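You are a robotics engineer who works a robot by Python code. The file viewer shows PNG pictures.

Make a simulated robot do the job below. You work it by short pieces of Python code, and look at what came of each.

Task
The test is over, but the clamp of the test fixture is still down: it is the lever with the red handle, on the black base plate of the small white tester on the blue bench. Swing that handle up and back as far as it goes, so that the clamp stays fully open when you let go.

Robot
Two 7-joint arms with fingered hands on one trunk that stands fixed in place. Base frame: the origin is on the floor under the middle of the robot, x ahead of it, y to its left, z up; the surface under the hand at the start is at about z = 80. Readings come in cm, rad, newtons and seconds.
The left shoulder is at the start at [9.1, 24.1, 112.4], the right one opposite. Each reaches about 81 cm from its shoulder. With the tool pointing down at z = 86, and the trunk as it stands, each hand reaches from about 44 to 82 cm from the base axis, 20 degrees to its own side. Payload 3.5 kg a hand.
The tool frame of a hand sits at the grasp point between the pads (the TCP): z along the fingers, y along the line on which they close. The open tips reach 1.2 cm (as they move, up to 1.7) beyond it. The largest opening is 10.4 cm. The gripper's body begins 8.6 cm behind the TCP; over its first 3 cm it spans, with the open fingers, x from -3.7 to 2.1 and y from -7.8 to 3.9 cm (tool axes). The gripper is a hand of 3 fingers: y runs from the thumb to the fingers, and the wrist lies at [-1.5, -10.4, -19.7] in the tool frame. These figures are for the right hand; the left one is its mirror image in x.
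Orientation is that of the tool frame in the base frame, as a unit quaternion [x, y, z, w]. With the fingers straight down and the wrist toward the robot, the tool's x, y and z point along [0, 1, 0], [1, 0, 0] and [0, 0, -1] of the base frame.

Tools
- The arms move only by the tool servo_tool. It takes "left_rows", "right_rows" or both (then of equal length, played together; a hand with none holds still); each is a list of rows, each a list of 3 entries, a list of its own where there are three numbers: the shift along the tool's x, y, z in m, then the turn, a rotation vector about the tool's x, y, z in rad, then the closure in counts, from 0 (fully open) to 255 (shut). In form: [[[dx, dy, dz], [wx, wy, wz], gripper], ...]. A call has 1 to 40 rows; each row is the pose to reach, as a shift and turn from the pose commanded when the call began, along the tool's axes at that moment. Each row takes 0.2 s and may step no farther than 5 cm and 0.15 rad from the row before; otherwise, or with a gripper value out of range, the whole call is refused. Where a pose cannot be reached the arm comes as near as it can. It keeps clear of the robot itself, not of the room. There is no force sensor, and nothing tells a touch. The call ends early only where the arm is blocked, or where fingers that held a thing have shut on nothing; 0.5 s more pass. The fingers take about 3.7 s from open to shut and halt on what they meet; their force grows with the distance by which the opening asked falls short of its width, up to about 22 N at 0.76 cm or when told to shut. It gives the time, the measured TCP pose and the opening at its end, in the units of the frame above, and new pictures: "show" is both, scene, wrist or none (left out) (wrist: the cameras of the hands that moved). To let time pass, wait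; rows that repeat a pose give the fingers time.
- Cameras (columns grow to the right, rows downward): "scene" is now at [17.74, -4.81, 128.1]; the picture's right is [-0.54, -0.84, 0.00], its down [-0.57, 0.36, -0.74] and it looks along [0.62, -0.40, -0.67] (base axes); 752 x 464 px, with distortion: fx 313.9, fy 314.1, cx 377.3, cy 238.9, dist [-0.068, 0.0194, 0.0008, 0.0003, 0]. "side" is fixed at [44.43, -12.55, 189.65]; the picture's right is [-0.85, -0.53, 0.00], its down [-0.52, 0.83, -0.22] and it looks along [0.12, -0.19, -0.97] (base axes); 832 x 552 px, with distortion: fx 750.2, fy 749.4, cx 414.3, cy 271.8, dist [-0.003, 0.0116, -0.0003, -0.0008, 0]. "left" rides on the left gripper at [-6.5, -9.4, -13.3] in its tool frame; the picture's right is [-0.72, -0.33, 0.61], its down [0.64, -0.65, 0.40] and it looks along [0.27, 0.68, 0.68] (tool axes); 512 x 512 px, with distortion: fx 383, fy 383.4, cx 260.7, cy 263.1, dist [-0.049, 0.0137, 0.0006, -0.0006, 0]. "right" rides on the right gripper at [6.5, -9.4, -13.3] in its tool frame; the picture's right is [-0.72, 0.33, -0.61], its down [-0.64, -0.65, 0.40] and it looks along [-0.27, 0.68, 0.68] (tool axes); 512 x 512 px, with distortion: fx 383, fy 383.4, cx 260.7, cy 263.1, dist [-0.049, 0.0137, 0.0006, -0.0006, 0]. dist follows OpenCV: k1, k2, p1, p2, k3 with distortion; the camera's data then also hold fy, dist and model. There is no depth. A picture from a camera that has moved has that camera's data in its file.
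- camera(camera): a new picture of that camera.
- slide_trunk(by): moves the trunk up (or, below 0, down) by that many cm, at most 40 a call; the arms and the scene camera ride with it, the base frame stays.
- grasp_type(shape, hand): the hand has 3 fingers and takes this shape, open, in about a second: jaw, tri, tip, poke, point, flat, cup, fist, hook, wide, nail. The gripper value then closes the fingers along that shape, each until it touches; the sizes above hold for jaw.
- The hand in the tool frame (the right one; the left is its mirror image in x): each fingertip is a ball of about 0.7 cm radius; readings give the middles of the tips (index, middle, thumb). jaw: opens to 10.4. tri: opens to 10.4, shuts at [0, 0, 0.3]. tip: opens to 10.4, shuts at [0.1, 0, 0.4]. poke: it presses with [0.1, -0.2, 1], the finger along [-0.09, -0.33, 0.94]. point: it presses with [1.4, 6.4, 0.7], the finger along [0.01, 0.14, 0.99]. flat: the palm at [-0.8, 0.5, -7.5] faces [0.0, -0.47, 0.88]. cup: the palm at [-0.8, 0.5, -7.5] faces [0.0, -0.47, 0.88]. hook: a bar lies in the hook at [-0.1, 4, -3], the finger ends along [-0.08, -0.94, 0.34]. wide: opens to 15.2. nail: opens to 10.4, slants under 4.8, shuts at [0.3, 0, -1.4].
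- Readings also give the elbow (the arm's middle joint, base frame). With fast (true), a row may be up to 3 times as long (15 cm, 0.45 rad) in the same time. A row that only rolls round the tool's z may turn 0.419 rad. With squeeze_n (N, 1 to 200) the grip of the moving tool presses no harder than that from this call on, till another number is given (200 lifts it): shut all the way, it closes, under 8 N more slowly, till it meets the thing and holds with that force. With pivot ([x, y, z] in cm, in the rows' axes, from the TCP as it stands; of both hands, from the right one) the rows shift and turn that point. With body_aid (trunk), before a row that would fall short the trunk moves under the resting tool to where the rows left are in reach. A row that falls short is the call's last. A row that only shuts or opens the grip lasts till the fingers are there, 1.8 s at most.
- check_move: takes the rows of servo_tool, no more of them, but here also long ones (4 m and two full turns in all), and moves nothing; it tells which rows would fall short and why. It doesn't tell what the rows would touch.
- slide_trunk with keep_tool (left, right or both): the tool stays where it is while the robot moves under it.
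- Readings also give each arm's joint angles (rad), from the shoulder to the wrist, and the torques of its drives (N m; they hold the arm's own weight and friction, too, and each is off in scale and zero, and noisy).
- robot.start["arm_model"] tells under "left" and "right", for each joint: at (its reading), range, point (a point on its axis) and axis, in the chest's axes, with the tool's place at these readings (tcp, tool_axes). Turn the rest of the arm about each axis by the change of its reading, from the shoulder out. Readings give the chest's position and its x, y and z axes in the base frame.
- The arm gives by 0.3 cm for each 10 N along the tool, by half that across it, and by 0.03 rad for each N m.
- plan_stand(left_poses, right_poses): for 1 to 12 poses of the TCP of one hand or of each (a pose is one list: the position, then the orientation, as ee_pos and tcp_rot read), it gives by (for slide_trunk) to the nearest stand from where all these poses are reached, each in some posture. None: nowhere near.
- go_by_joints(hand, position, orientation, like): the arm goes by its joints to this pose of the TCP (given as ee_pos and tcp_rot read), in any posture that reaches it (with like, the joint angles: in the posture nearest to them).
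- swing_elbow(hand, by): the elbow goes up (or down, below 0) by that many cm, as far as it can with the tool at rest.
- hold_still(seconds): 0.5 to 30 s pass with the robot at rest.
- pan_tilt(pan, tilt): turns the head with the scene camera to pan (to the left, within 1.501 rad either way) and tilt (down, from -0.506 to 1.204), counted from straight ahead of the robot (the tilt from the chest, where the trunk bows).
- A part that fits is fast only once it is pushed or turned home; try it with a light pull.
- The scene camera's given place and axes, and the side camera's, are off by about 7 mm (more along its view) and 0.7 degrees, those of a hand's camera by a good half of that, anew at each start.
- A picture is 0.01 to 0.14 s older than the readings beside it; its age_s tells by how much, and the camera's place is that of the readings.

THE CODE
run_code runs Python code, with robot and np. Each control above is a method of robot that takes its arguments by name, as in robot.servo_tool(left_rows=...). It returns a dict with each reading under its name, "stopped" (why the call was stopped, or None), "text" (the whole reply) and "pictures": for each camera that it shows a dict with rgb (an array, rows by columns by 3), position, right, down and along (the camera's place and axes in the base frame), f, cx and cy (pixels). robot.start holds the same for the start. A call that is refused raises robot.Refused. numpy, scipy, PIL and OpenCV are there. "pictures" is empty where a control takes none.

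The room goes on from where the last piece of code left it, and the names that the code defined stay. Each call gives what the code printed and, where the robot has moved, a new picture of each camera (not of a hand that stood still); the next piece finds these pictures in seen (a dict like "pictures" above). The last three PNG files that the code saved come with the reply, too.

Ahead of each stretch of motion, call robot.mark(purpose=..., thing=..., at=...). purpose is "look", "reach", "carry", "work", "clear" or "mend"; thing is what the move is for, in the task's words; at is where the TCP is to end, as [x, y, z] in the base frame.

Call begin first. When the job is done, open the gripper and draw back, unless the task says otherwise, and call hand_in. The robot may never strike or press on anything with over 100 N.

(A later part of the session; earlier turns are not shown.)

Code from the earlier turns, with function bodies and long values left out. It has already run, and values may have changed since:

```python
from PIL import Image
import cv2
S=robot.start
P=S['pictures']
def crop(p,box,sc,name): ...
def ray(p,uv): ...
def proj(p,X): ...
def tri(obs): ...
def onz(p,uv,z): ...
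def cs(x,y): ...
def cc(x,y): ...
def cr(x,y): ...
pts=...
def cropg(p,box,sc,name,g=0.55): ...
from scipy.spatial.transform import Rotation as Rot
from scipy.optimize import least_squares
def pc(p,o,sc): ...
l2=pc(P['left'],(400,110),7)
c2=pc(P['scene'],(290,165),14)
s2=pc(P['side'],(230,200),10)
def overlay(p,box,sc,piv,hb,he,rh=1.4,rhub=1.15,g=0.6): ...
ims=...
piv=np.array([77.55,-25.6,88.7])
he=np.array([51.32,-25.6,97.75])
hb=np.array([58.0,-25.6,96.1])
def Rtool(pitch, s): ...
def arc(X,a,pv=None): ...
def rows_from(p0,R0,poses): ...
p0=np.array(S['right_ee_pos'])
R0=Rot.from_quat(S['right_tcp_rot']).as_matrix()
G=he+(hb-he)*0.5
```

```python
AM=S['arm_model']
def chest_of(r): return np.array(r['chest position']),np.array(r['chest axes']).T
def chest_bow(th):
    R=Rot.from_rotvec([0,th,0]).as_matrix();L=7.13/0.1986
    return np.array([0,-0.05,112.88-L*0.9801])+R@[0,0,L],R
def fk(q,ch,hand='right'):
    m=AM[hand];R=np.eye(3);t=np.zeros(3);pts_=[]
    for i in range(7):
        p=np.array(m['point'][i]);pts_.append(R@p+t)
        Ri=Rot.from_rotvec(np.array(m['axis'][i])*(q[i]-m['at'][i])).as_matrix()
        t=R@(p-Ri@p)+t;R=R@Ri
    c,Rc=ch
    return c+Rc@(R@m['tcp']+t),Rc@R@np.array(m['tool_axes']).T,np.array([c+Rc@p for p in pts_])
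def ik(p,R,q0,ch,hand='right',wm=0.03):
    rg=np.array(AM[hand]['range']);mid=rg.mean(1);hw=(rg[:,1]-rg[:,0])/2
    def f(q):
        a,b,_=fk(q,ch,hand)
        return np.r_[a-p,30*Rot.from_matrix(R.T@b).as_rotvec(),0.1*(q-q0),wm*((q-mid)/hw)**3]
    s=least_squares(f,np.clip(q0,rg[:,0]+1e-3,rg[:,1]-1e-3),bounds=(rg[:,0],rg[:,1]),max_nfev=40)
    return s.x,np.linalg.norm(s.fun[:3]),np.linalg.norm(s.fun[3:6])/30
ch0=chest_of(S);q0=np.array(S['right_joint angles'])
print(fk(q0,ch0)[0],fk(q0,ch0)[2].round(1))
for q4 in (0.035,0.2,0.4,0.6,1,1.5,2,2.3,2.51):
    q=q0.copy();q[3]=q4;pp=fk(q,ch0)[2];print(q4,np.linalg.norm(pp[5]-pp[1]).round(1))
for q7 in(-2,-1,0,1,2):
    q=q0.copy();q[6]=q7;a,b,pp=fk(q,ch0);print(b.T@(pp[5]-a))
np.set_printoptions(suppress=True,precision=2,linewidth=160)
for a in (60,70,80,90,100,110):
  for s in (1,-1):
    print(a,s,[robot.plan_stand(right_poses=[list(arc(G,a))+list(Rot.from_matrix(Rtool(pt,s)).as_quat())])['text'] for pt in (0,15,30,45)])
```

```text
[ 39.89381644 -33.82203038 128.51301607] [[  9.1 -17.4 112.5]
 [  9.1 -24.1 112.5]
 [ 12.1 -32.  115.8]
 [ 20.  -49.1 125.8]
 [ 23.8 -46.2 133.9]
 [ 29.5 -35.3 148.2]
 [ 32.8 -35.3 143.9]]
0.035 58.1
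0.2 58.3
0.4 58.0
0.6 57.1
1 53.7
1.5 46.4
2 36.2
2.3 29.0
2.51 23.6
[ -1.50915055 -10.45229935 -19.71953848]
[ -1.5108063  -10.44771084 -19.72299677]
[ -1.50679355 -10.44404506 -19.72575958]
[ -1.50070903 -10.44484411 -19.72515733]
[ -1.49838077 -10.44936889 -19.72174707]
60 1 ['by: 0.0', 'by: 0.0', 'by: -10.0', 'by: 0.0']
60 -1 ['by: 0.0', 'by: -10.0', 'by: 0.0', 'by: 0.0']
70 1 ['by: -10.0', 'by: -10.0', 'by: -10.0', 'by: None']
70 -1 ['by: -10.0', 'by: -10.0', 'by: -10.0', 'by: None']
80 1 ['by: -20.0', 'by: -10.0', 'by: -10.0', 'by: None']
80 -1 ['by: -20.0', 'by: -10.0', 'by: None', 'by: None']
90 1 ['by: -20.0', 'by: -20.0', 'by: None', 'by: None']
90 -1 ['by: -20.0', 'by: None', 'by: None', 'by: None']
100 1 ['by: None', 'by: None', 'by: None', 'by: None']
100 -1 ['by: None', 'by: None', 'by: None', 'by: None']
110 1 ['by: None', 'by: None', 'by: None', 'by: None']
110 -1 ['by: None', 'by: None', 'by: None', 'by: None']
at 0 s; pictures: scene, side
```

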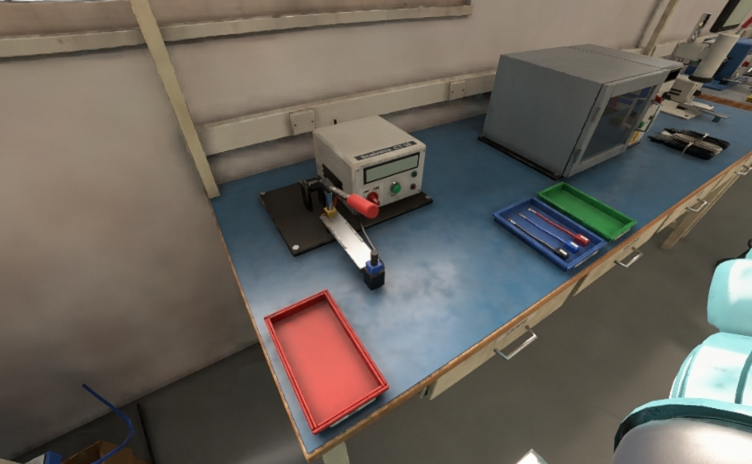

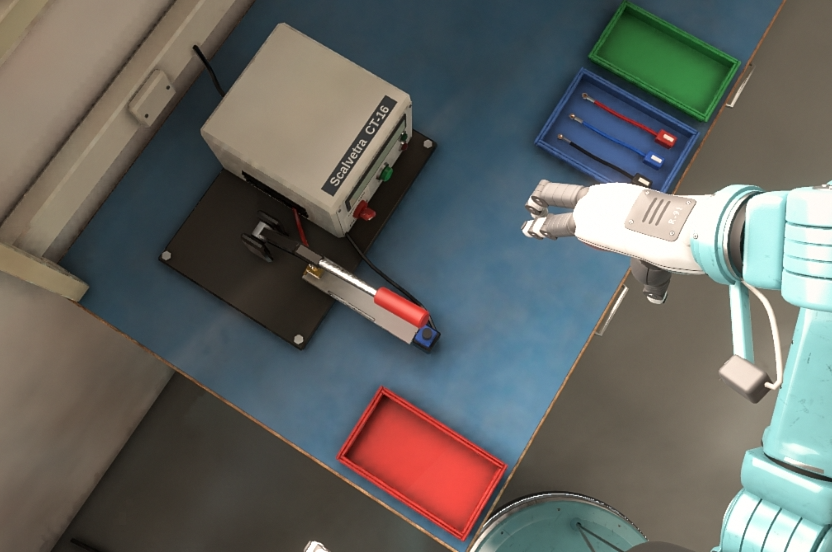

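```python
from scipy.spatial.transform import Slerp
Wt=np.array([-1.5,-10.45,-19.72])
def ease(n): 
    u=np.arange(1,n+1)/n;return 0.5*u+0.5*(3*u**2-2*u**3)
def approach(p0,R0,p1,R1,n,g0,g1,bulge=np.zeros(3)):
    sl=Slerp([0,1],Rot.from_matrix([R0,R1]));w0=p0+R0@Wt;w1=p1+R1@Wt;out=[]
    for u in ease(n):
        u=min(u,1);R=sl(u).as_matrix()
        out.append((p0+(p1-p0)*u+bulge*4*u*(1-u),R,g0+(g1-g0)*u))
    return out
for s in(1,-1):
  for pt in(15,22,30):
    R1=Rtool(pt,s)
    poses=approach(p0,R0,G+[-0.5,0,5],R1,20,0,90,np.array([5,0,0]))+[(G,R1,90)]+[(arc(G,a),R1,90) for a in range(10,111,10)]
    r=robot.check_move(right_rows=rows_from(p0,R0,poses));print(s,pt,r['text'].split('\n')[0])
    if pt==22:
        q=q0.copy()
        for i,(p,R,g) in enumerate(poses):
            q,e1,e2=ik(p,R,q,ch0,wm=0.1)
            if i%2==0: print('  ',i+1,q,round(e1,2),round(e2,2),fk(q,ch0)[2][3],fk(q,ch0)[2][5])
```

```text
1 15 right hand would fall short: row 17, 18, 19, 20, 21, 22, 23, 31, 32 (row 17: joint 6, 7 at its end (1 is at the shoulder); short by 0.4 cm and 0.035 rad; no clear posture reaches the last pose from here; with body_aid the robot looks for a place from which the rows are in reach)
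1 22 right hand would fall short: row 18, 19, 20, 21, 22, 23, 30, 31, 32 (row 18: joint 6, 7 at its end (1 is at the shoulder); short by 1.2 cm and 0.087 rad; no clear posture reaches the last pose from here; with body_aid the robot looks for a place from which the rows are in reach)
   1 [ 2.6   1.08 -1.3   1.74  1.72 -1.95  0.74] 0.0 0.0 [ 19.8  -49.41 125.24] [ 29.92 -35.13 147.08]
   3 [ 2.53  1.13 -1.3   1.84  1.64 -1.85  0.89] 0.0 0.0 [ 19.77 -50.18 123.63] [ 30.82 -34.61 144.09]
   5 [ 2.42  1.18 -1.29  1.97  1.52 -1.74  1.1 ] 0.0 0.0 [ 19.82 -50.92 121.65] [ 31.74 -33.61 140.14]
   7 [ 2.3   1.22 -1.28  2.11  1.35 -1.64  1.38] 0.0 0.0 [ 19.92 -51.46 119.74] [ 32.55 -32.02 135.43]
   9 [ 2.18  1.23 -1.31  2.24  1.14 -1.6   1.71] 0.0 0.0 [ 20.48 -51.6  118.17] [ 33.21 -29.8  130.25]
   11 [ 2.06  1.2  -1.37  2.35  0.89 -1.63  2.07] 0.0 0.0 [ 22.04 -51.14 116.88] [ 33.76 -27.04 124.95]
   13 [ 1.93  1.11 -1.43  2.41  0.65 -1.75  2.41] 0.0 0.0 [ 24.71 -49.91 115.35] [ 34.23 -23.98 119.89]
   15 [ 1.76  1.   -1.43  2.42  0.44 -1.93  2.67] 0.0 0.0 [ 27.81 -47.92 112.65] [ 34.64 -20.92 115.38]
   17 [ 1.84  0.9  -1.68  2.39  0.39 -2.01  3.  ] 0.29 0.01 [ 29.98 -46.02 113.69] [ 35.11 -18.57 111.74]
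   19 [ 1.57  0.91 -1.5   2.36  0.19 -2.01  3.  ] 1.99 0.07 [ 29.55 -46.11 108.57] [ 35.94 -18.86 108.82]
   21 [ 0.77  0.55 -0.84  2.27 -0.53 -2.01  2.48] 0.0 0.0 [ 25.18 -38.12  90.97] [ 35.81 -15.15 102.92]
   23 [ 0.76  0.15 -0.43  2.17 -0.73 -1.81  1.95] 0.0 0.0 [ 27.3  -27.31  88.48] [ 40.01 -15.15 110.26]
   25 [ 0.98 -0.01 -0.29  1.9  -0.75 -1.68  1.83] 0.0 0.0 [ 32.21 -22.99  92.93] [ 46.45 -15.15 115.71]
   27 [ 1.21 -0.02 -0.27  1.49 -0.69 -1.54  1.94] 0.0 0.0 [ 36.1  -22.7   98.82] [ 54.38 -15.15 118.63]
   29 [ 1.48 -0.03 -0.33  0.89 -0.64 -1.29  2.18] 0.0 0.0 [ 38.7  -22.19 106.34] [ 62.83 -15.15 118.67]
   31 [ 1.73 -0.09 -0.49  0.2  -0.59 -0.91  2.5 ] 3.4 0.05 [ 39.1  -20.14 113.89] [ 66.82 -16.47 115.2 ]
1 30 right hand would fall short: row 18, 19, 20, 21, 22, 23, 30, 31, 32 (row 18: joint 6, 7 at its end (1 is at the shoulder); short by 0.9 cm and 0.052 rad; no clear posture reaches the last pose from here; with body_aid the robot looks for a place from which the rows are in reach)
-1 15 right hand would fall short: row 30, 31, 32 (row 30: the arm is stretched; short by 1.2 cm and 0.0 rad; no clear posture reaches the last pose from here; with body_aid the robot looks for a place from which the rows are in reach)
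-1 22 right hand would fall short: row 30, 31, 32 (row 30: the arm is stretched; short by 2.6 cm and 0.0 rad; no clear posture reaches the last pose from here; with body_aid the robot looks for a place from which the rows are in reach)
   1 [ 2.6   1.07 -1.3   1.73  1.72 -1.95  0.65] 0.0 0.0 [ 19.95 -49.29 125.35] [ 30.04 -34.94 147.16]
   3 [ 2.52  1.11 -1.3   1.82  1.66 -1.83  0.56] 0.0 0.0 [ 20.27 -49.82 123.96] [ 31.24 -34.16 144.41]
   5 [ 2.4   1.15 -1.26  1.93  1.57 -1.68  0.44] 0.0 0.0 [ 20.64 -50.46 121.98] [ 32.51 -33.44 140.77]
   7 [ 2.26  1.2  -1.23  2.03  1.47 -1.51  0.3 ] 0.0 0.0 [ 20.63 -51.18 119.65] [ 33.65 -32.97 136.45]
   9 [ 2.1   1.26 -1.2   2.13  1.37 -1.31  0.14] 0.0 0.0 [ 20.05 -51.94 117.27] [ 34.59 -32.86 131.69]
   11 [ 1.94  1.32 -1.2   2.21  1.26 -1.09 -0.03] 0.0 0.0 [ 18.91 -52.64 115.19] [ 35.31 -33.14 126.79]
   13 [ 1.79  1.38 -1.22  2.26  1.16 -0.86 -0.22] 0.0 0.0 [ 17.55 -53.18 113.64] [ 35.81 -33.72 122.08]
   15 [ 1.66  1.42 -1.24  2.28  1.09 -0.65 -0.42] 0.0 0.0 [ 16.33 -53.52 112.61] [ 36.15 -34.46 117.85]
   17 [ 1.55  1.45 -1.27  2.28  1.08 -0.47 -0.63] 0.0 0.0 [ 15.48 -53.72 111.95] [ 36.34 -35.21 114.33]
   19 [ 1.47  1.47 -1.29  2.27  1.12 -0.35 -0.85] 0.0 0.0 [ 14.98 -53.81 111.52] [ 36.42 -35.82 111.67]
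   21 [ 1.24  1.43 -1.26  2.22  0.87 -0.21 -0.8 ] 0.0 0.0 [ 15.5  -53.59 109.74] [ 36.94 -36.05 105.72]
   23 [ 1.44  1.33 -1.18  2.09  1.39 -0.41 -1.18] 0.0 0.0 [ 18.81 -52.72 110.32] [ 41.13 -36.05 113.05]
   25 [ 1.55  1.11 -1.09  1.79  1.59 -0.6  -1.38] 0.0 0.0 [ 24.7  -49.99 110.41] [ 47.58 -36.05 118.5 ]
   27 [ 1.62  0.83 -1.01  1.36  1.68 -0.75 -1.64] 0.0 0.0 [ 31.17 -44.78 110.72] [ 55.51 -36.05 121.42]
   29 [ 1.73  0.45 -0.86  0.64  1.75 -0.9  -2.1 ] 0.0 0.0 [ 37.23 -35.33 113.17] [ 63.96 -36.05 121.46]
   31 [ 1.79  0.24 -0.75  0.2   1.79 -0.82 -2.44] 4.64 0.08 [ 38.84 -29.29 115.02] [ 66.32 -34.07 117.36]
-1 30 right hand would fall short: row 30, 31, 32 (row 30: the arm is stretched; short by 4.5 cm and 0.0 rad; no clear posture reaches the last pose from here; with body_aid the robot looks for a place from which the rows are in reach)
at 0 s; pictures: scene, side
```

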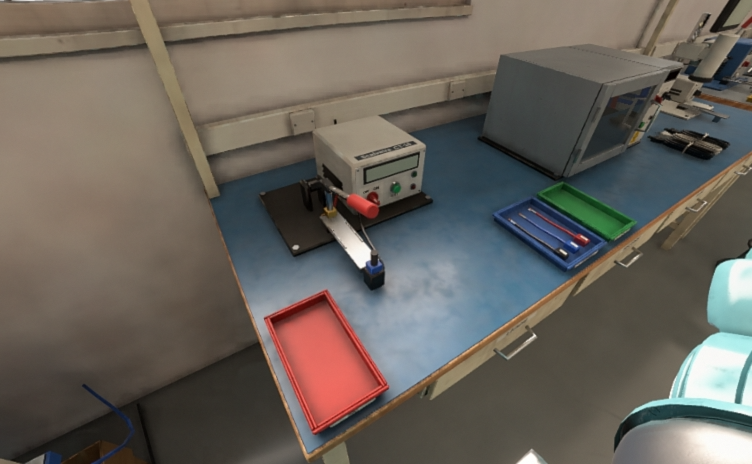

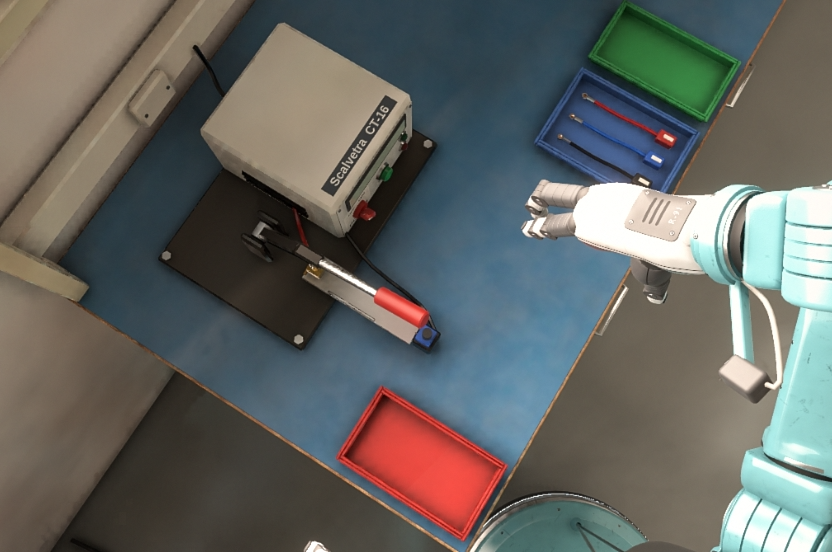

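```python
cmd=[p0.copy(),R0.copy()];log=[]
def go(poses,**kw):
    r=robot.servo_tool(right_rows=rows_from(cmd[0],cmd[1],poses),**kw)
    cmd[0]=np.array(poses[-1][0]);cmd[1]=poses[-1][1];log.append(r)
    print(r['text']);print('cmd',cmd[0],'err',np.array(r['right_ee_pos'])-cmd[0],'stopped',r['stopped'])
    return r
R1=Rtool(20,-1);pre=G+[-0.7,0,4.5]
poses=approach(p0,R0,pre,R1,18,0,90,np.array([5,0,0]))
t=robot.check_move(right_rows=rows_from(p0,R0,poses))['text'];print(t)
if 'short' not in t:
    robot.mark(purpose='reach',thing='the red handle of the clamp',at=pre.tolist())
    r=go(poses)
```

```text
every row is in reach
right fingertips at the last pose, as now bent (base frame): [[54.0, -19.8, 100.7], [54.7, -19.7, 102.3], [54.1, -31.5, 101.3]]
time: 4.2
left_ee_pos: [41.0, -2.01, 133.29]
left_tcp_rot: [0.707, 0.707, 0.0, 0.0]
left_width: 10.35
left_shape: jaw
left_fingertips: [[-0.62, 5.79, 0.25], [1.13, 5.94, 0.37], [-0.04, -5.85, 0.15]]
left_joint angles: [2.641, 0.01, -1.192, 1.131, -1.52, 2.007, -1.967]
left_joint torques: [6.96, 1.93, 2.18, -2.75, -0.45, -0.41, -0.05]
left_elbow: [27.67, 21.67, 135.99]
right_ee_pos: [53.95, -25.66, 101.4]
right_tcp_rot: [0.0, 0.82, -0.001, 0.573]
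right_width: 6.6
right_shape: jaw
right_fingertips: [[0.55, 4.07, 0.35], [-1.09, 4.14, 0.45], [-0.02, -4.11, 0.34]]
right_joint angles: [1.712, 1.485, -1.616, 2.279, 0.979, -0.234, -0.81]
right_joint torques: [5.87, 0.98, 5.81, 0.63, 0.01, 0.87, 0.01]
right_elbow: [14.52, -53.92, 112.04]
right joints allow a turn about the tool's z of: [0.0, -3.491]
trunk travel left (down, up): [-22.2, 53.2]
chest position: [7.14, -0.04, 112.88]
chest axes: [[0.9801, 0.0, -0.1987], [0.0, 1.0, -0.0001], [0.1987, 0.0001, 0.9801]]
head pan, tilt: [-0.569, 0.74]
cmd [ 53.96 -25.6  101.42] err [-0.01 -0.06 -0.02] stopped None
at 4 s; pictures: scene, right, side
```

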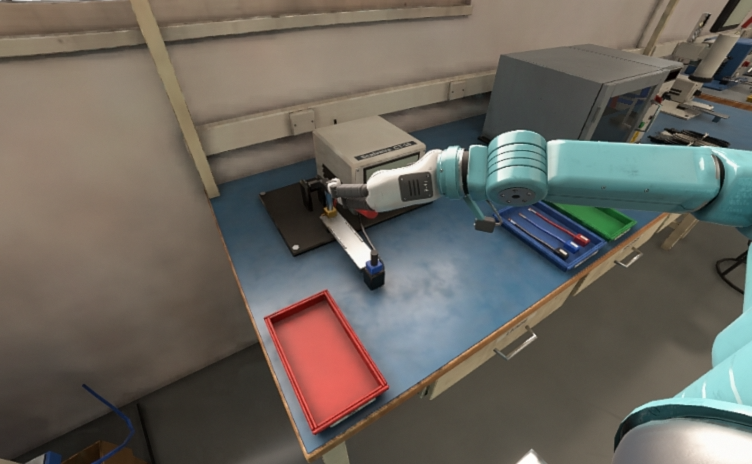

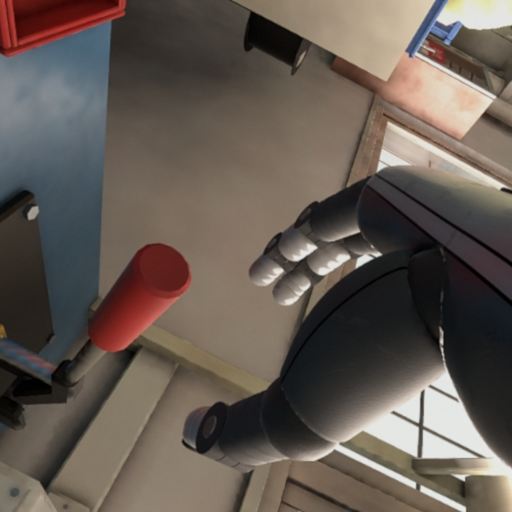

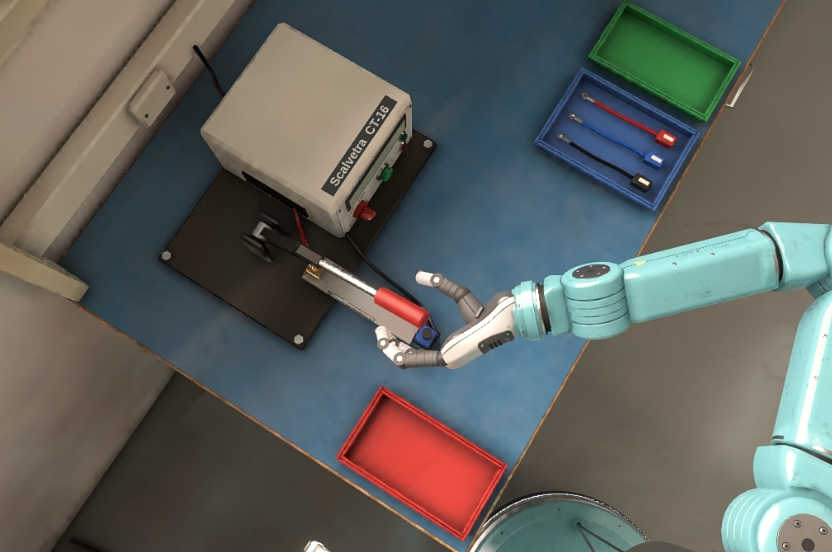

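```python
P1=dict(seen);r1=log[-1]
def tips(r):
    return np.array(r['right_ee_pos'])+Rot.from_quat(r['right_tcp_rot']).apply(r['right_fingertips'])
def ov2(p,box,sc,r,a=0,g=0.6):
    im=overlay(p,box,sc,piv,arc(hb,a),arc(he,a),rh=1.2,g=g)
    for T in tips(r):
        uv=(proj(p,T)[0]-box[:2]+.5)*sc-.5
        cv2.circle(im,tuple(int(v) for v in uv.round()),int(0.7*p['f']/((T-p['position'])@p['along'])*sc),(255,0,255),1)
    return im
Image.fromarray(ov2(P1['right'],(0,180,340,500),3,r1)).save('a.png')
Image.fromarray(ov2(P1['side'],(350,250,490,380),8,r1,g=1)).save('b.png')
Image.fromarray(ov2(P1['right'],(0,320,120,440),8,r1,g=0.45)).save('c.png')
```

```text
at 4 s; pictures: a.png, b.png, c.png
```

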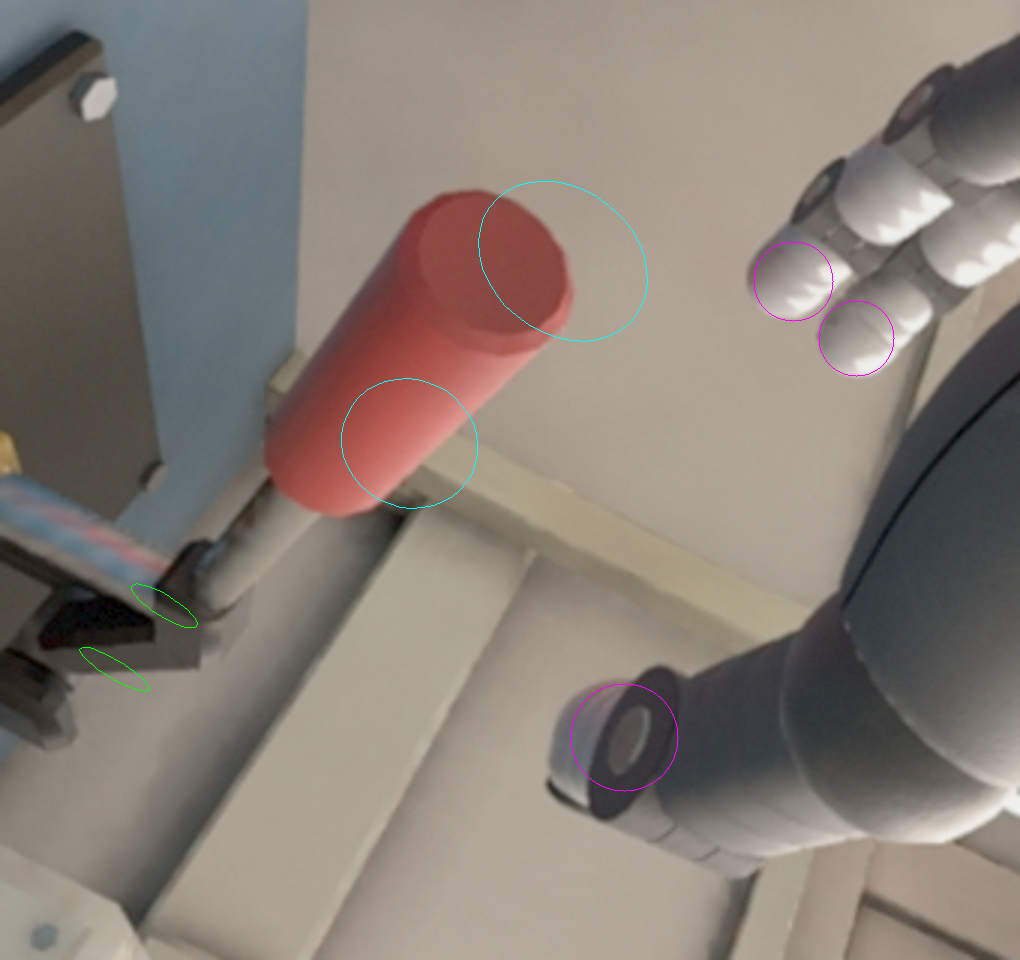

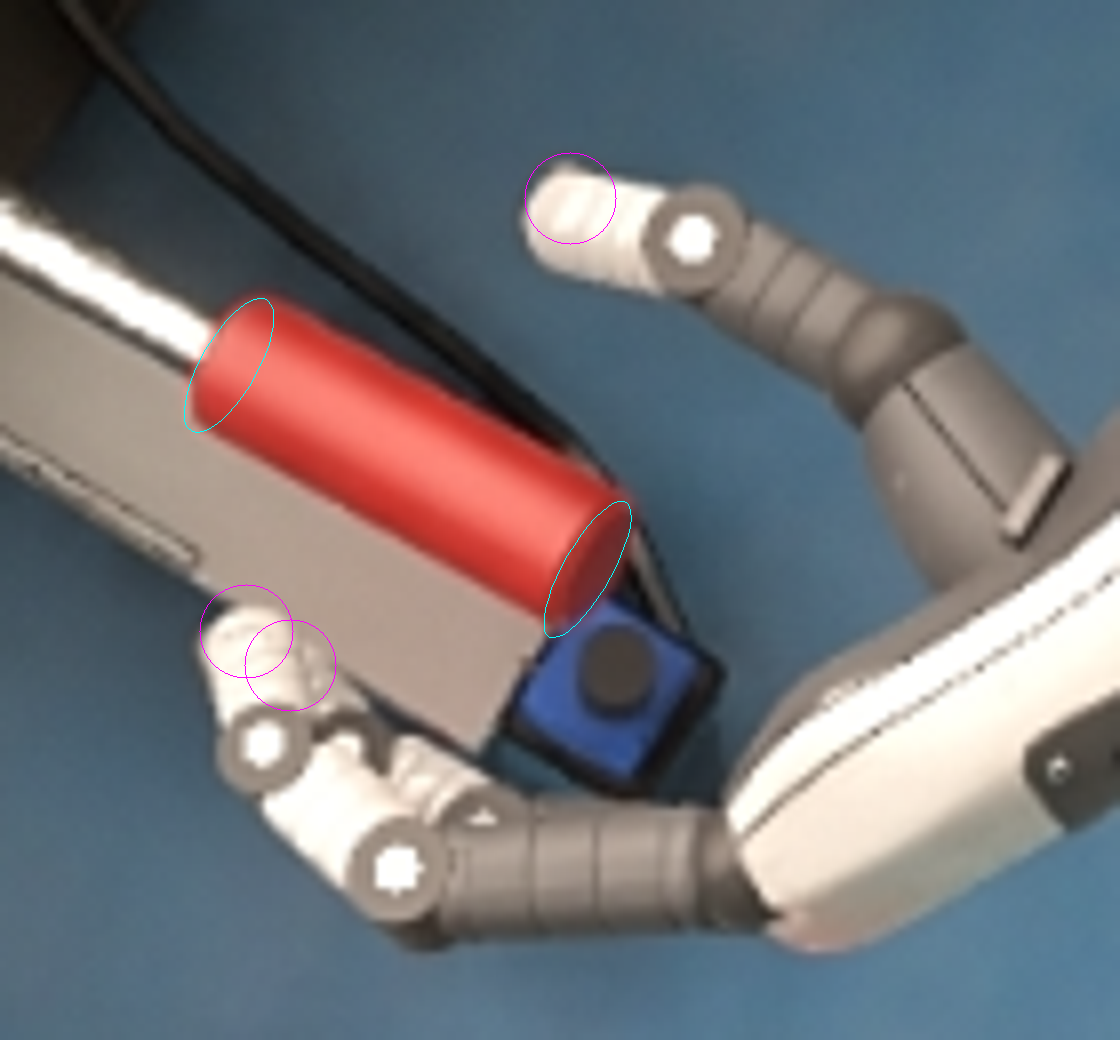

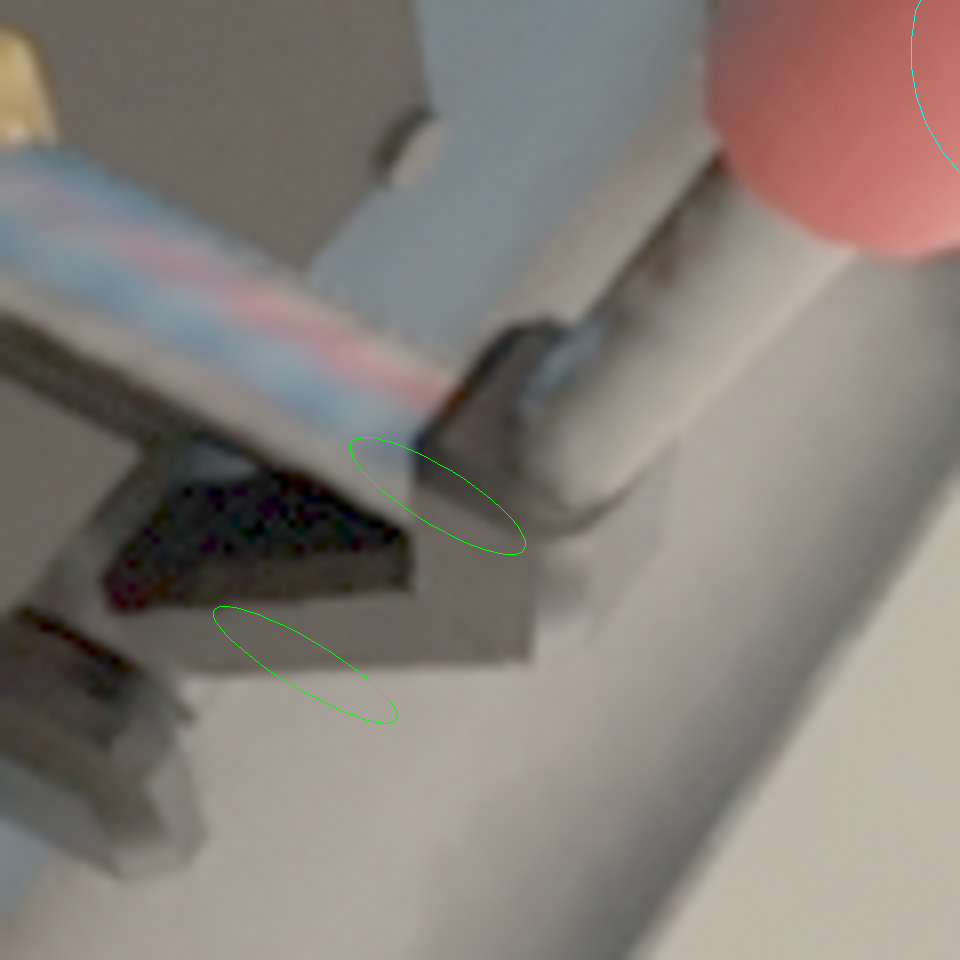

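```python
def cropgrid(p,box,sc,name,g=0.7):
    cropg(p,box,sc,name,g)
cropg(P['side'],(140,10,460,360),4,'a.png',0.7)
cropg(P['scene'],(250,105,450,300),6,'b.png',0.7)
cropg(P['right'],(30,130,300,370),5,'c.png',0.7)
print({a:b for a,b in P1['right'].items() if a!='rgb'})
print({a:b for a,b in P1['scene'].items() if a!='rgb'})
```

```text
{'position': array([ 39.18, -35.03,  99.97]), 'right': array([-0.33,  0.32,  0.89]), 'down': array([ 0.6 , -0.65,  0.46]), 'along': array([0.73, 0.68, 0.02]), 'f': 383.0, 'cx': 260.7, 'cy': 263.1, 'fy': 383.4, 'dist': array([-0.05,  0.01,  0.  , -0.  ,  0.  ]), 'model': 'radial', 'age_s': 0.121}
{'position': array([ 17.75,  -4.8 , 128.1 ]), 'right': array([-0.54, -0.84,  0.  ]), 'down': array([-0.57,  0.36, -0.74]), 'along': array([ 0.62, -0.4 , -0.67]), 'f': 313.9, 'cx': 377.3, 'cy': 238.9, 'fy': 314.1, 'dist': array([-0.07,  0.02,  0.  ,  0.  ,  0.  ]), 'model': 'radial', 'age_s': 0.105}
at 4 s; pictures: a.png, b.png, c.png
```

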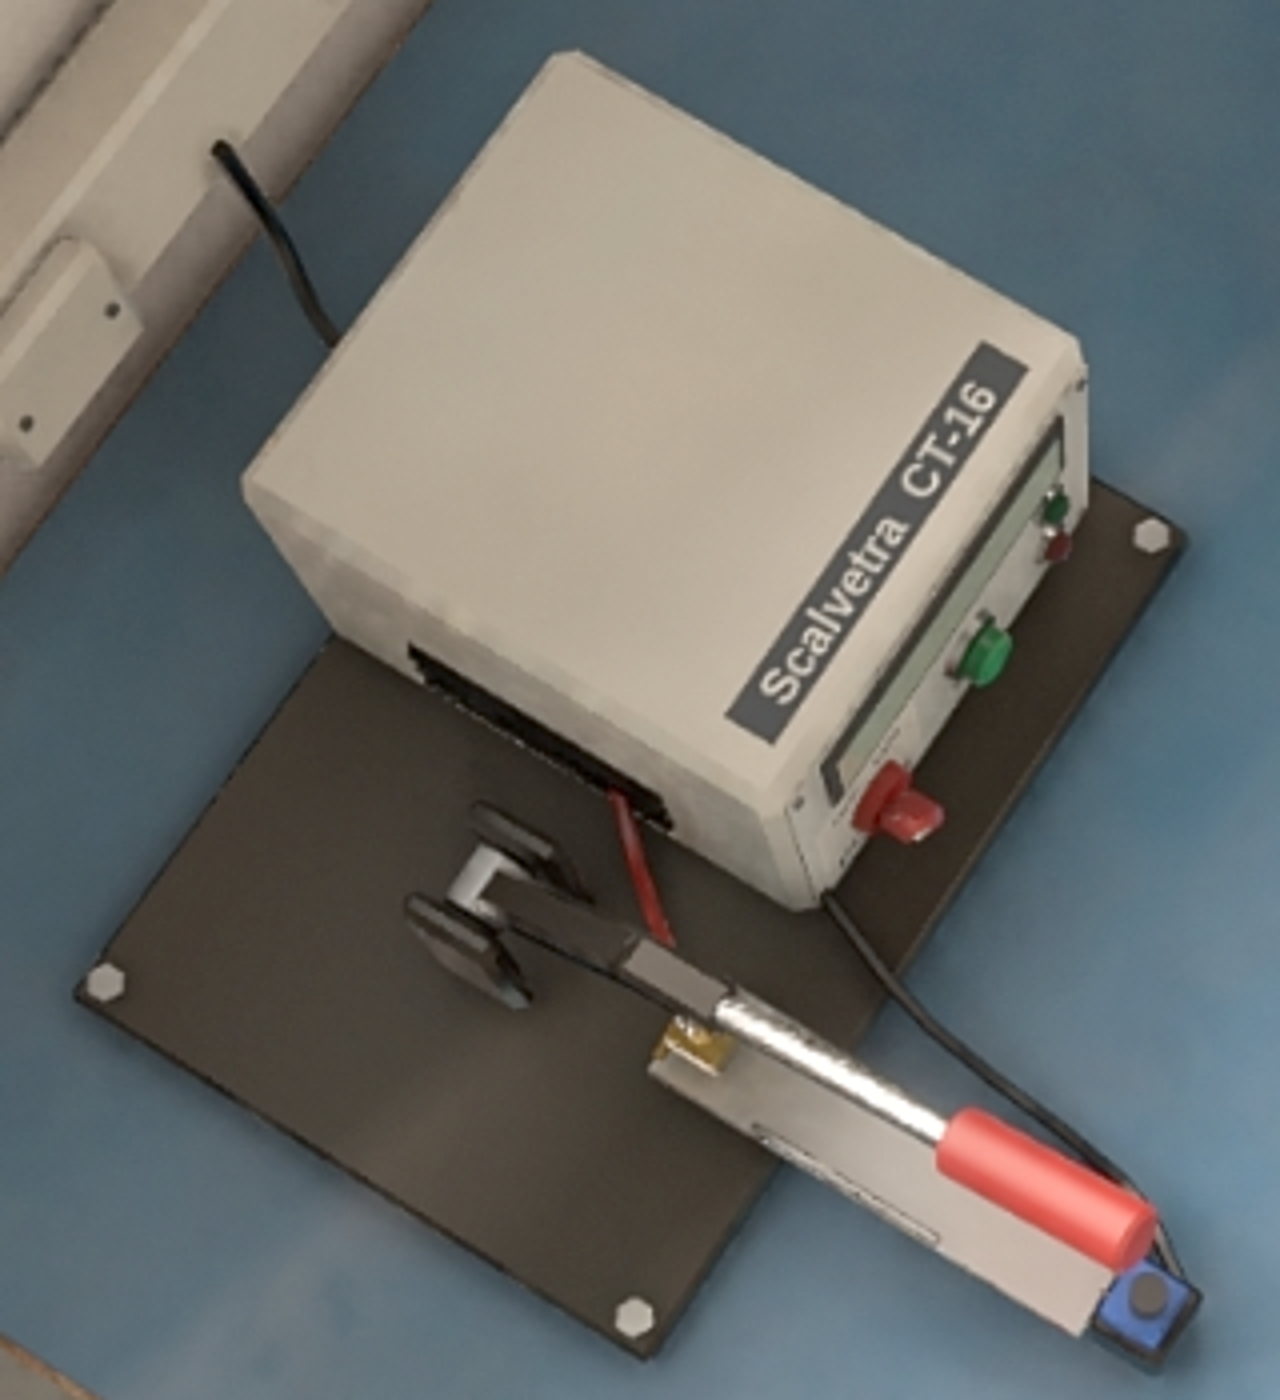

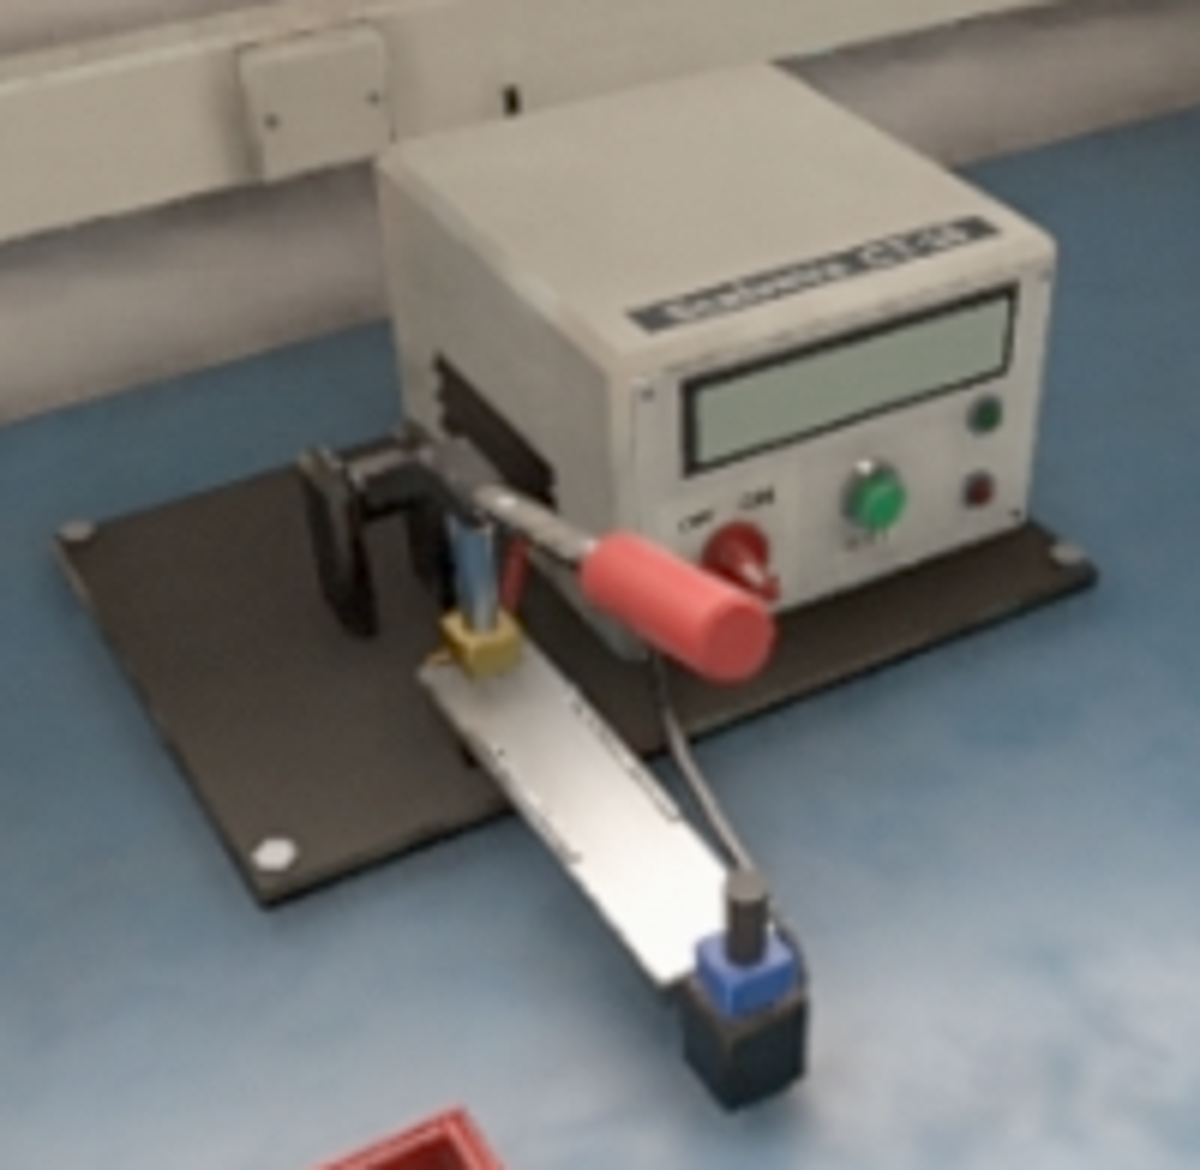

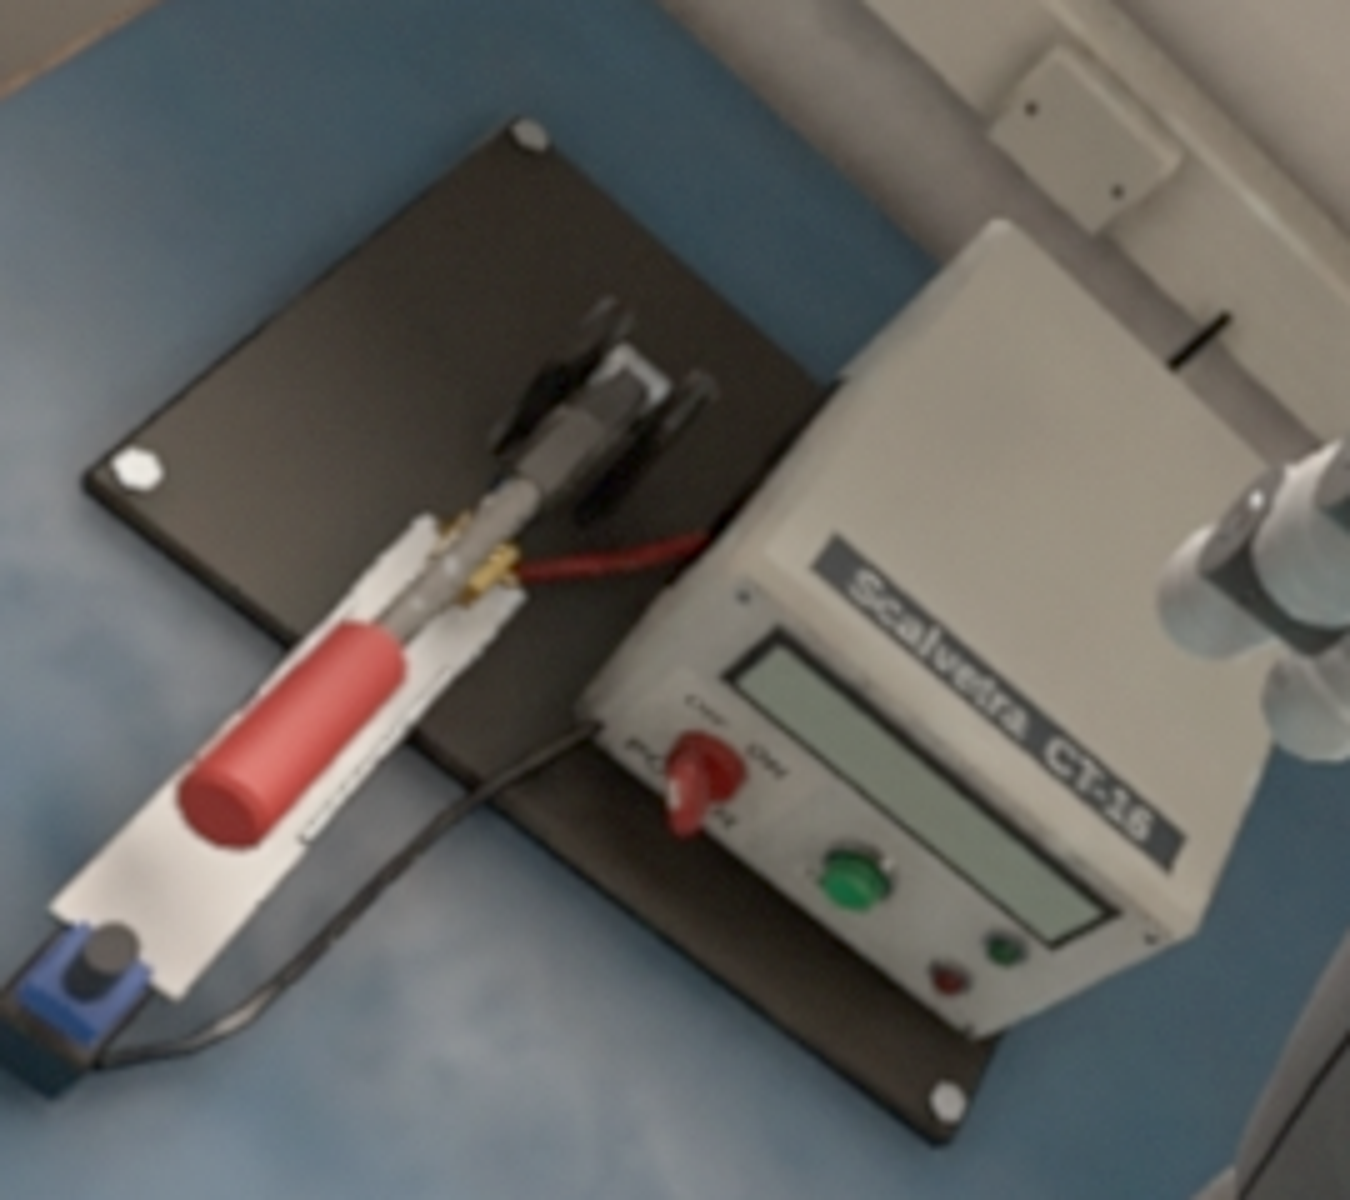

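```python
for D in (P,P1):
    for k in D: D[k]['name']=k
s3=pc(P['side'],(140,10),4);c3=pc(P['scene'],(250,105),6);r3=pc(P['right'],(30,130),5)
ra=pc(P1['right'],(0,180),3);sb=pc(P1['side'],(350,250),8);rc=pc(P1['right'],(0,320),8)
OB={'boltFL':[s3(634,1317),c3(275,854),r3(138,469),l2(367,971),ra(98,97)],
'boltBL':[s3(106,983),c3(76,529),r3(531,134),rc(418,150),(P['left'],(380.5,180))],
'boltFR':[s3(1151,535),c3(1067,553),r3(947,1101)],
'scr1':[s3(27,423),c3(271,121),r3(1031,107)],
'scr2':[s3(112,310),c3(374,98),r3(1118,191)],
'pscr':[s3(798,803),c3(647,394),r3(743,596),ra(43,937)],
'lab1':[s3(724,716),c3(625,315),r3(835,535)],'lab2':[s3(772,745),c3(645,336),r3(810,570)],
'lab3':[s3(983,341),c3(980,215),r3(1190,836)],'lab4':[s3(1029,368),c3(1003,231),r3(1172,874)],
'pin':pts['pin'],'corner':pts['corner'],'corner2':pts['corner2']+[l2(493,627)],
'hend':[sb(592,562),cc(650,402),cr(317,614),ra(494,262)],
'rodstart':[cs(505,413),cc(352,232),cr(618,295),rc(585,455)],
'cheekR':[l2(382,260),s2(382,175),cr(787,200),rc(172,790)],
'cheekL':[l2(248,367),s2(222,410),c2(195,245),cr(700,125)],
'hub':[l2(328,335),s2(325,315),c2(325,262),cr(725,190)]}
T1=tips(r1);T0=tips(S)
AN=[(T1[0],ra(789,279),2.5),(T1[1],ra(857,338),2.5),(T1[2],sb(570,217),1.0),(T1[1],sb(248,650),1.0)]
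def corr(p,d):
    q=dict(p);B=np.stack([p['right'],p['down'],p['along']],1)
    q['position']=p['position']+B@d[:3];B2=B@Rot.from_rotvec(d[3:6]).as_matrix()
    q['right'],q['down'],q['along']=B2.T;return q
names=['side','scene','right','left'];sig={'side':(0.6,0.6,1.2,.009,.009,.009),'scene':(0.6,0.6,1.2,.009,.009,.009),'right':(.3,.3,.6,.005,.005,.005),'left':(.3,.3,.6,.007,.007,.007)}
def BA():
    keys=list(OB)
    x0=np.r_[np.zeros(24),np.concatenate([tri(OB[k])[0] for k in keys])]
    def f(x):
        D={n:x[6*i:6*i+6] for i,n in enumerate(names)};res=[D[n]/sig[n] for n in names]
        for j,k in enumerate(keys):
            for p,uv in OB[k]:
                s=(1.2 if k in('hub','cheekL','cheekR','rodstart') else 0.4)*(2 if p is P1['right'] else 1)
                res.append((proj(corr(p,D[p['name']]),x[24+3*j:27+3*j])[0]-uv)/s)
        for X,(p,uv),s in AN: res.append((proj(corr(p,D[p['name']]),X)[0]-uv)/s)
        return np.concatenate(res)
    s=least_squares(f,x0,loss='soft_l1');x=s.x;sd=np.sqrt(np.diag(np.linalg.inv(s.jac.T@s.jac)))
    D={n:x[6*i:6*i+6] for i,n in enumerate(names)};X={k:x[24+3*j:27+3*j] for j,k in enumerate(keys)}
    for n in names: print(n,D[n][:3],np.degrees(D[n][3:]))
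    for j,k in enumerate(keys): print(k,X[k],sd[24+3*j:27+3*j],[np.round(proj(corr(p,D[p['name']]),X[k])[0]-uv,1).tolist() for p,uv in OB[k]])
    print(s.fun[-8:]);return D,X
DC,XX=BA()
```

```text
side [ 0.07 -0.2   0.34] [ 0.04 -0.08  0.01]
scene [ 0.35 -0.1   0.43] [-0.37  0.17 -1.02]
right [-0.02  0.02  0.68] [-0.25  0.21  0.08]
left [ 0.1   0.25 -0.4 ] [-0.47  0.12  0.04]
boltFL [ 66.63 -16.28  81.72] [0.13 0.1  0.14] [[-0.0, 0.1], [-0.1, 0.1], [0.1, -0.1], [0.2, -0.0], [-0.0, 0.0]]
boltBL [ 90.18 -16.28  81.6 ] [0.23 0.14 0.18] [[0.1, -0.1], [0.1, 0.1], [-0.2, -0.1], [-0.0, 0.0], [-0.1, -0.2]]
boltFR [ 66.7  -51.79  81.63] [0.21 0.17 0.3 ] [[-0.0, 0.2], [-0.1, 0.1], [0.6, 0.0]]
scr1 [ 99.29 -30.53  93.39] [0.3  0.15 0.23] [[-0.0, 0.1], [-0.1, -0.0], [0.2, 0.1]]
scr2 [ 99.32 -35.53  93.37] [0.3  0.16 0.24] [[0.0, 0.0], [-0.1, -0.0], [0.0, 0.0]]
pscr [ 69.19 -33.11  93.65] [0.13 0.09 0.1 ] [[-0.1, 0.0], [0.0, 0.1], [0.1, 0.2], [0.1, -0.1]]
lab1 [ 72.6  -34.1   94.87] [0.15 0.1  0.17] [[0.2, -0.1], [-0.1, 0.1], [-0.0, -0.2]]
lab2 [ 70.69 -34.07  94.96] [0.14 0.1  0.16] [[-0.0, -0.1], [0.7, 0.0], [-0.2, -0.2]]
lab3 [ 72.52 -49.95  95.08] [0.19 0.15 0.22] [[0.1, -0.2], [-0.4, -0.2], [-0.2, 0.1]]
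lab4 [ 70.64 -49.86  95.18] [0.18 0.15 0.21] [[-0.1, -0.0], [0.4, -0.0], [-0.1, -0.0]]
pin [ 50.94 -25.97  88.69] [0.1  0.09 0.17] [[0.0, -0.3], [-0.1, -0.0], [-0.2, 0.0]]
corner [ 52.52 -23.96  83.99] [0.11 0.1  0.19] [[-0.1, -0.0], [0.4, -0.0], [-0.1, -0.1]]
corner2 [ 70.71 -23.94  83.96] [0.16 0.1  0.21] [[-0.1, 0.0], [-0.1, -0.3], [0.0, 0.2], [0.0, 0.2]]
hend [ 51.55 -26.    97.16] [0.07 0.07 0.09] [[0.0, 0.3], [-0.1, -0.1], [0.1, 0.1], [-0.1, 0.2]]
rodstart [ 67.58 -26.01  92.62] [0.18 0.13 0.18] [[0.0, 0.0], [0.9, -0.0], [0.7, -0.5], [-0.0, -1.9]]
cheekR [ 78.4  -28.01  88.53] [0.24 0.14 0.24] [[-0.9, 0.0], [0.1, 0.6], [0.1, 0.7], [-0.1, 1.5]]
cheekL [ 78.31 -24.03  88.75] [0.29 0.15 0.36] [[-0.3, -0.0], [0.0, 0.2], [0.4, 0.1], [0.2, 0.1]]
hub [ 78.24 -26.11  87.56] [0.32 0.17 0.46] [[0.0, 0.5], [0.4, 0.1], [0.3, 0.8], [1.4, -1.3]]
[ 0.16 -0.46 -0.17 -0.47  0.46 -0.22  0.01  0.09]
at 4 s; pictures: none, as the robot has not moved
```

```python
def C(p,n): return corr(p,DC[n])
piv=np.array([78.38,-26.0,87.2]);he=np.array([51.55,-26.0,97.16]);hd=XX['rodstart']-he;hd[1]=0;hd/=np.linalg.norm(hd);hb=he+6.8*hd
Image.fromarray(ov2(C(P1['right'],'right'),(0,220,220,450),5,r1)).save('a.png')
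a=ov2(C(P['side'],'side'),(235,200,295,270),9,r1);b=ov2(C(P['left'],'left'),(420,130,480,200),9,S)
Image.fromarray(np.hstack([a,b])).save('b.png')
a=ov2(C(P['scene'],'scene'),(295,168,340,218),12,S);b=ov2(C(P['right'],'right'),(130,185,175,235),12,S)
Image.fromarray(np.hstack([a,b])).save('c.png')
```

```text
at 4 s; pictures: a.png, b.png, c.png
```

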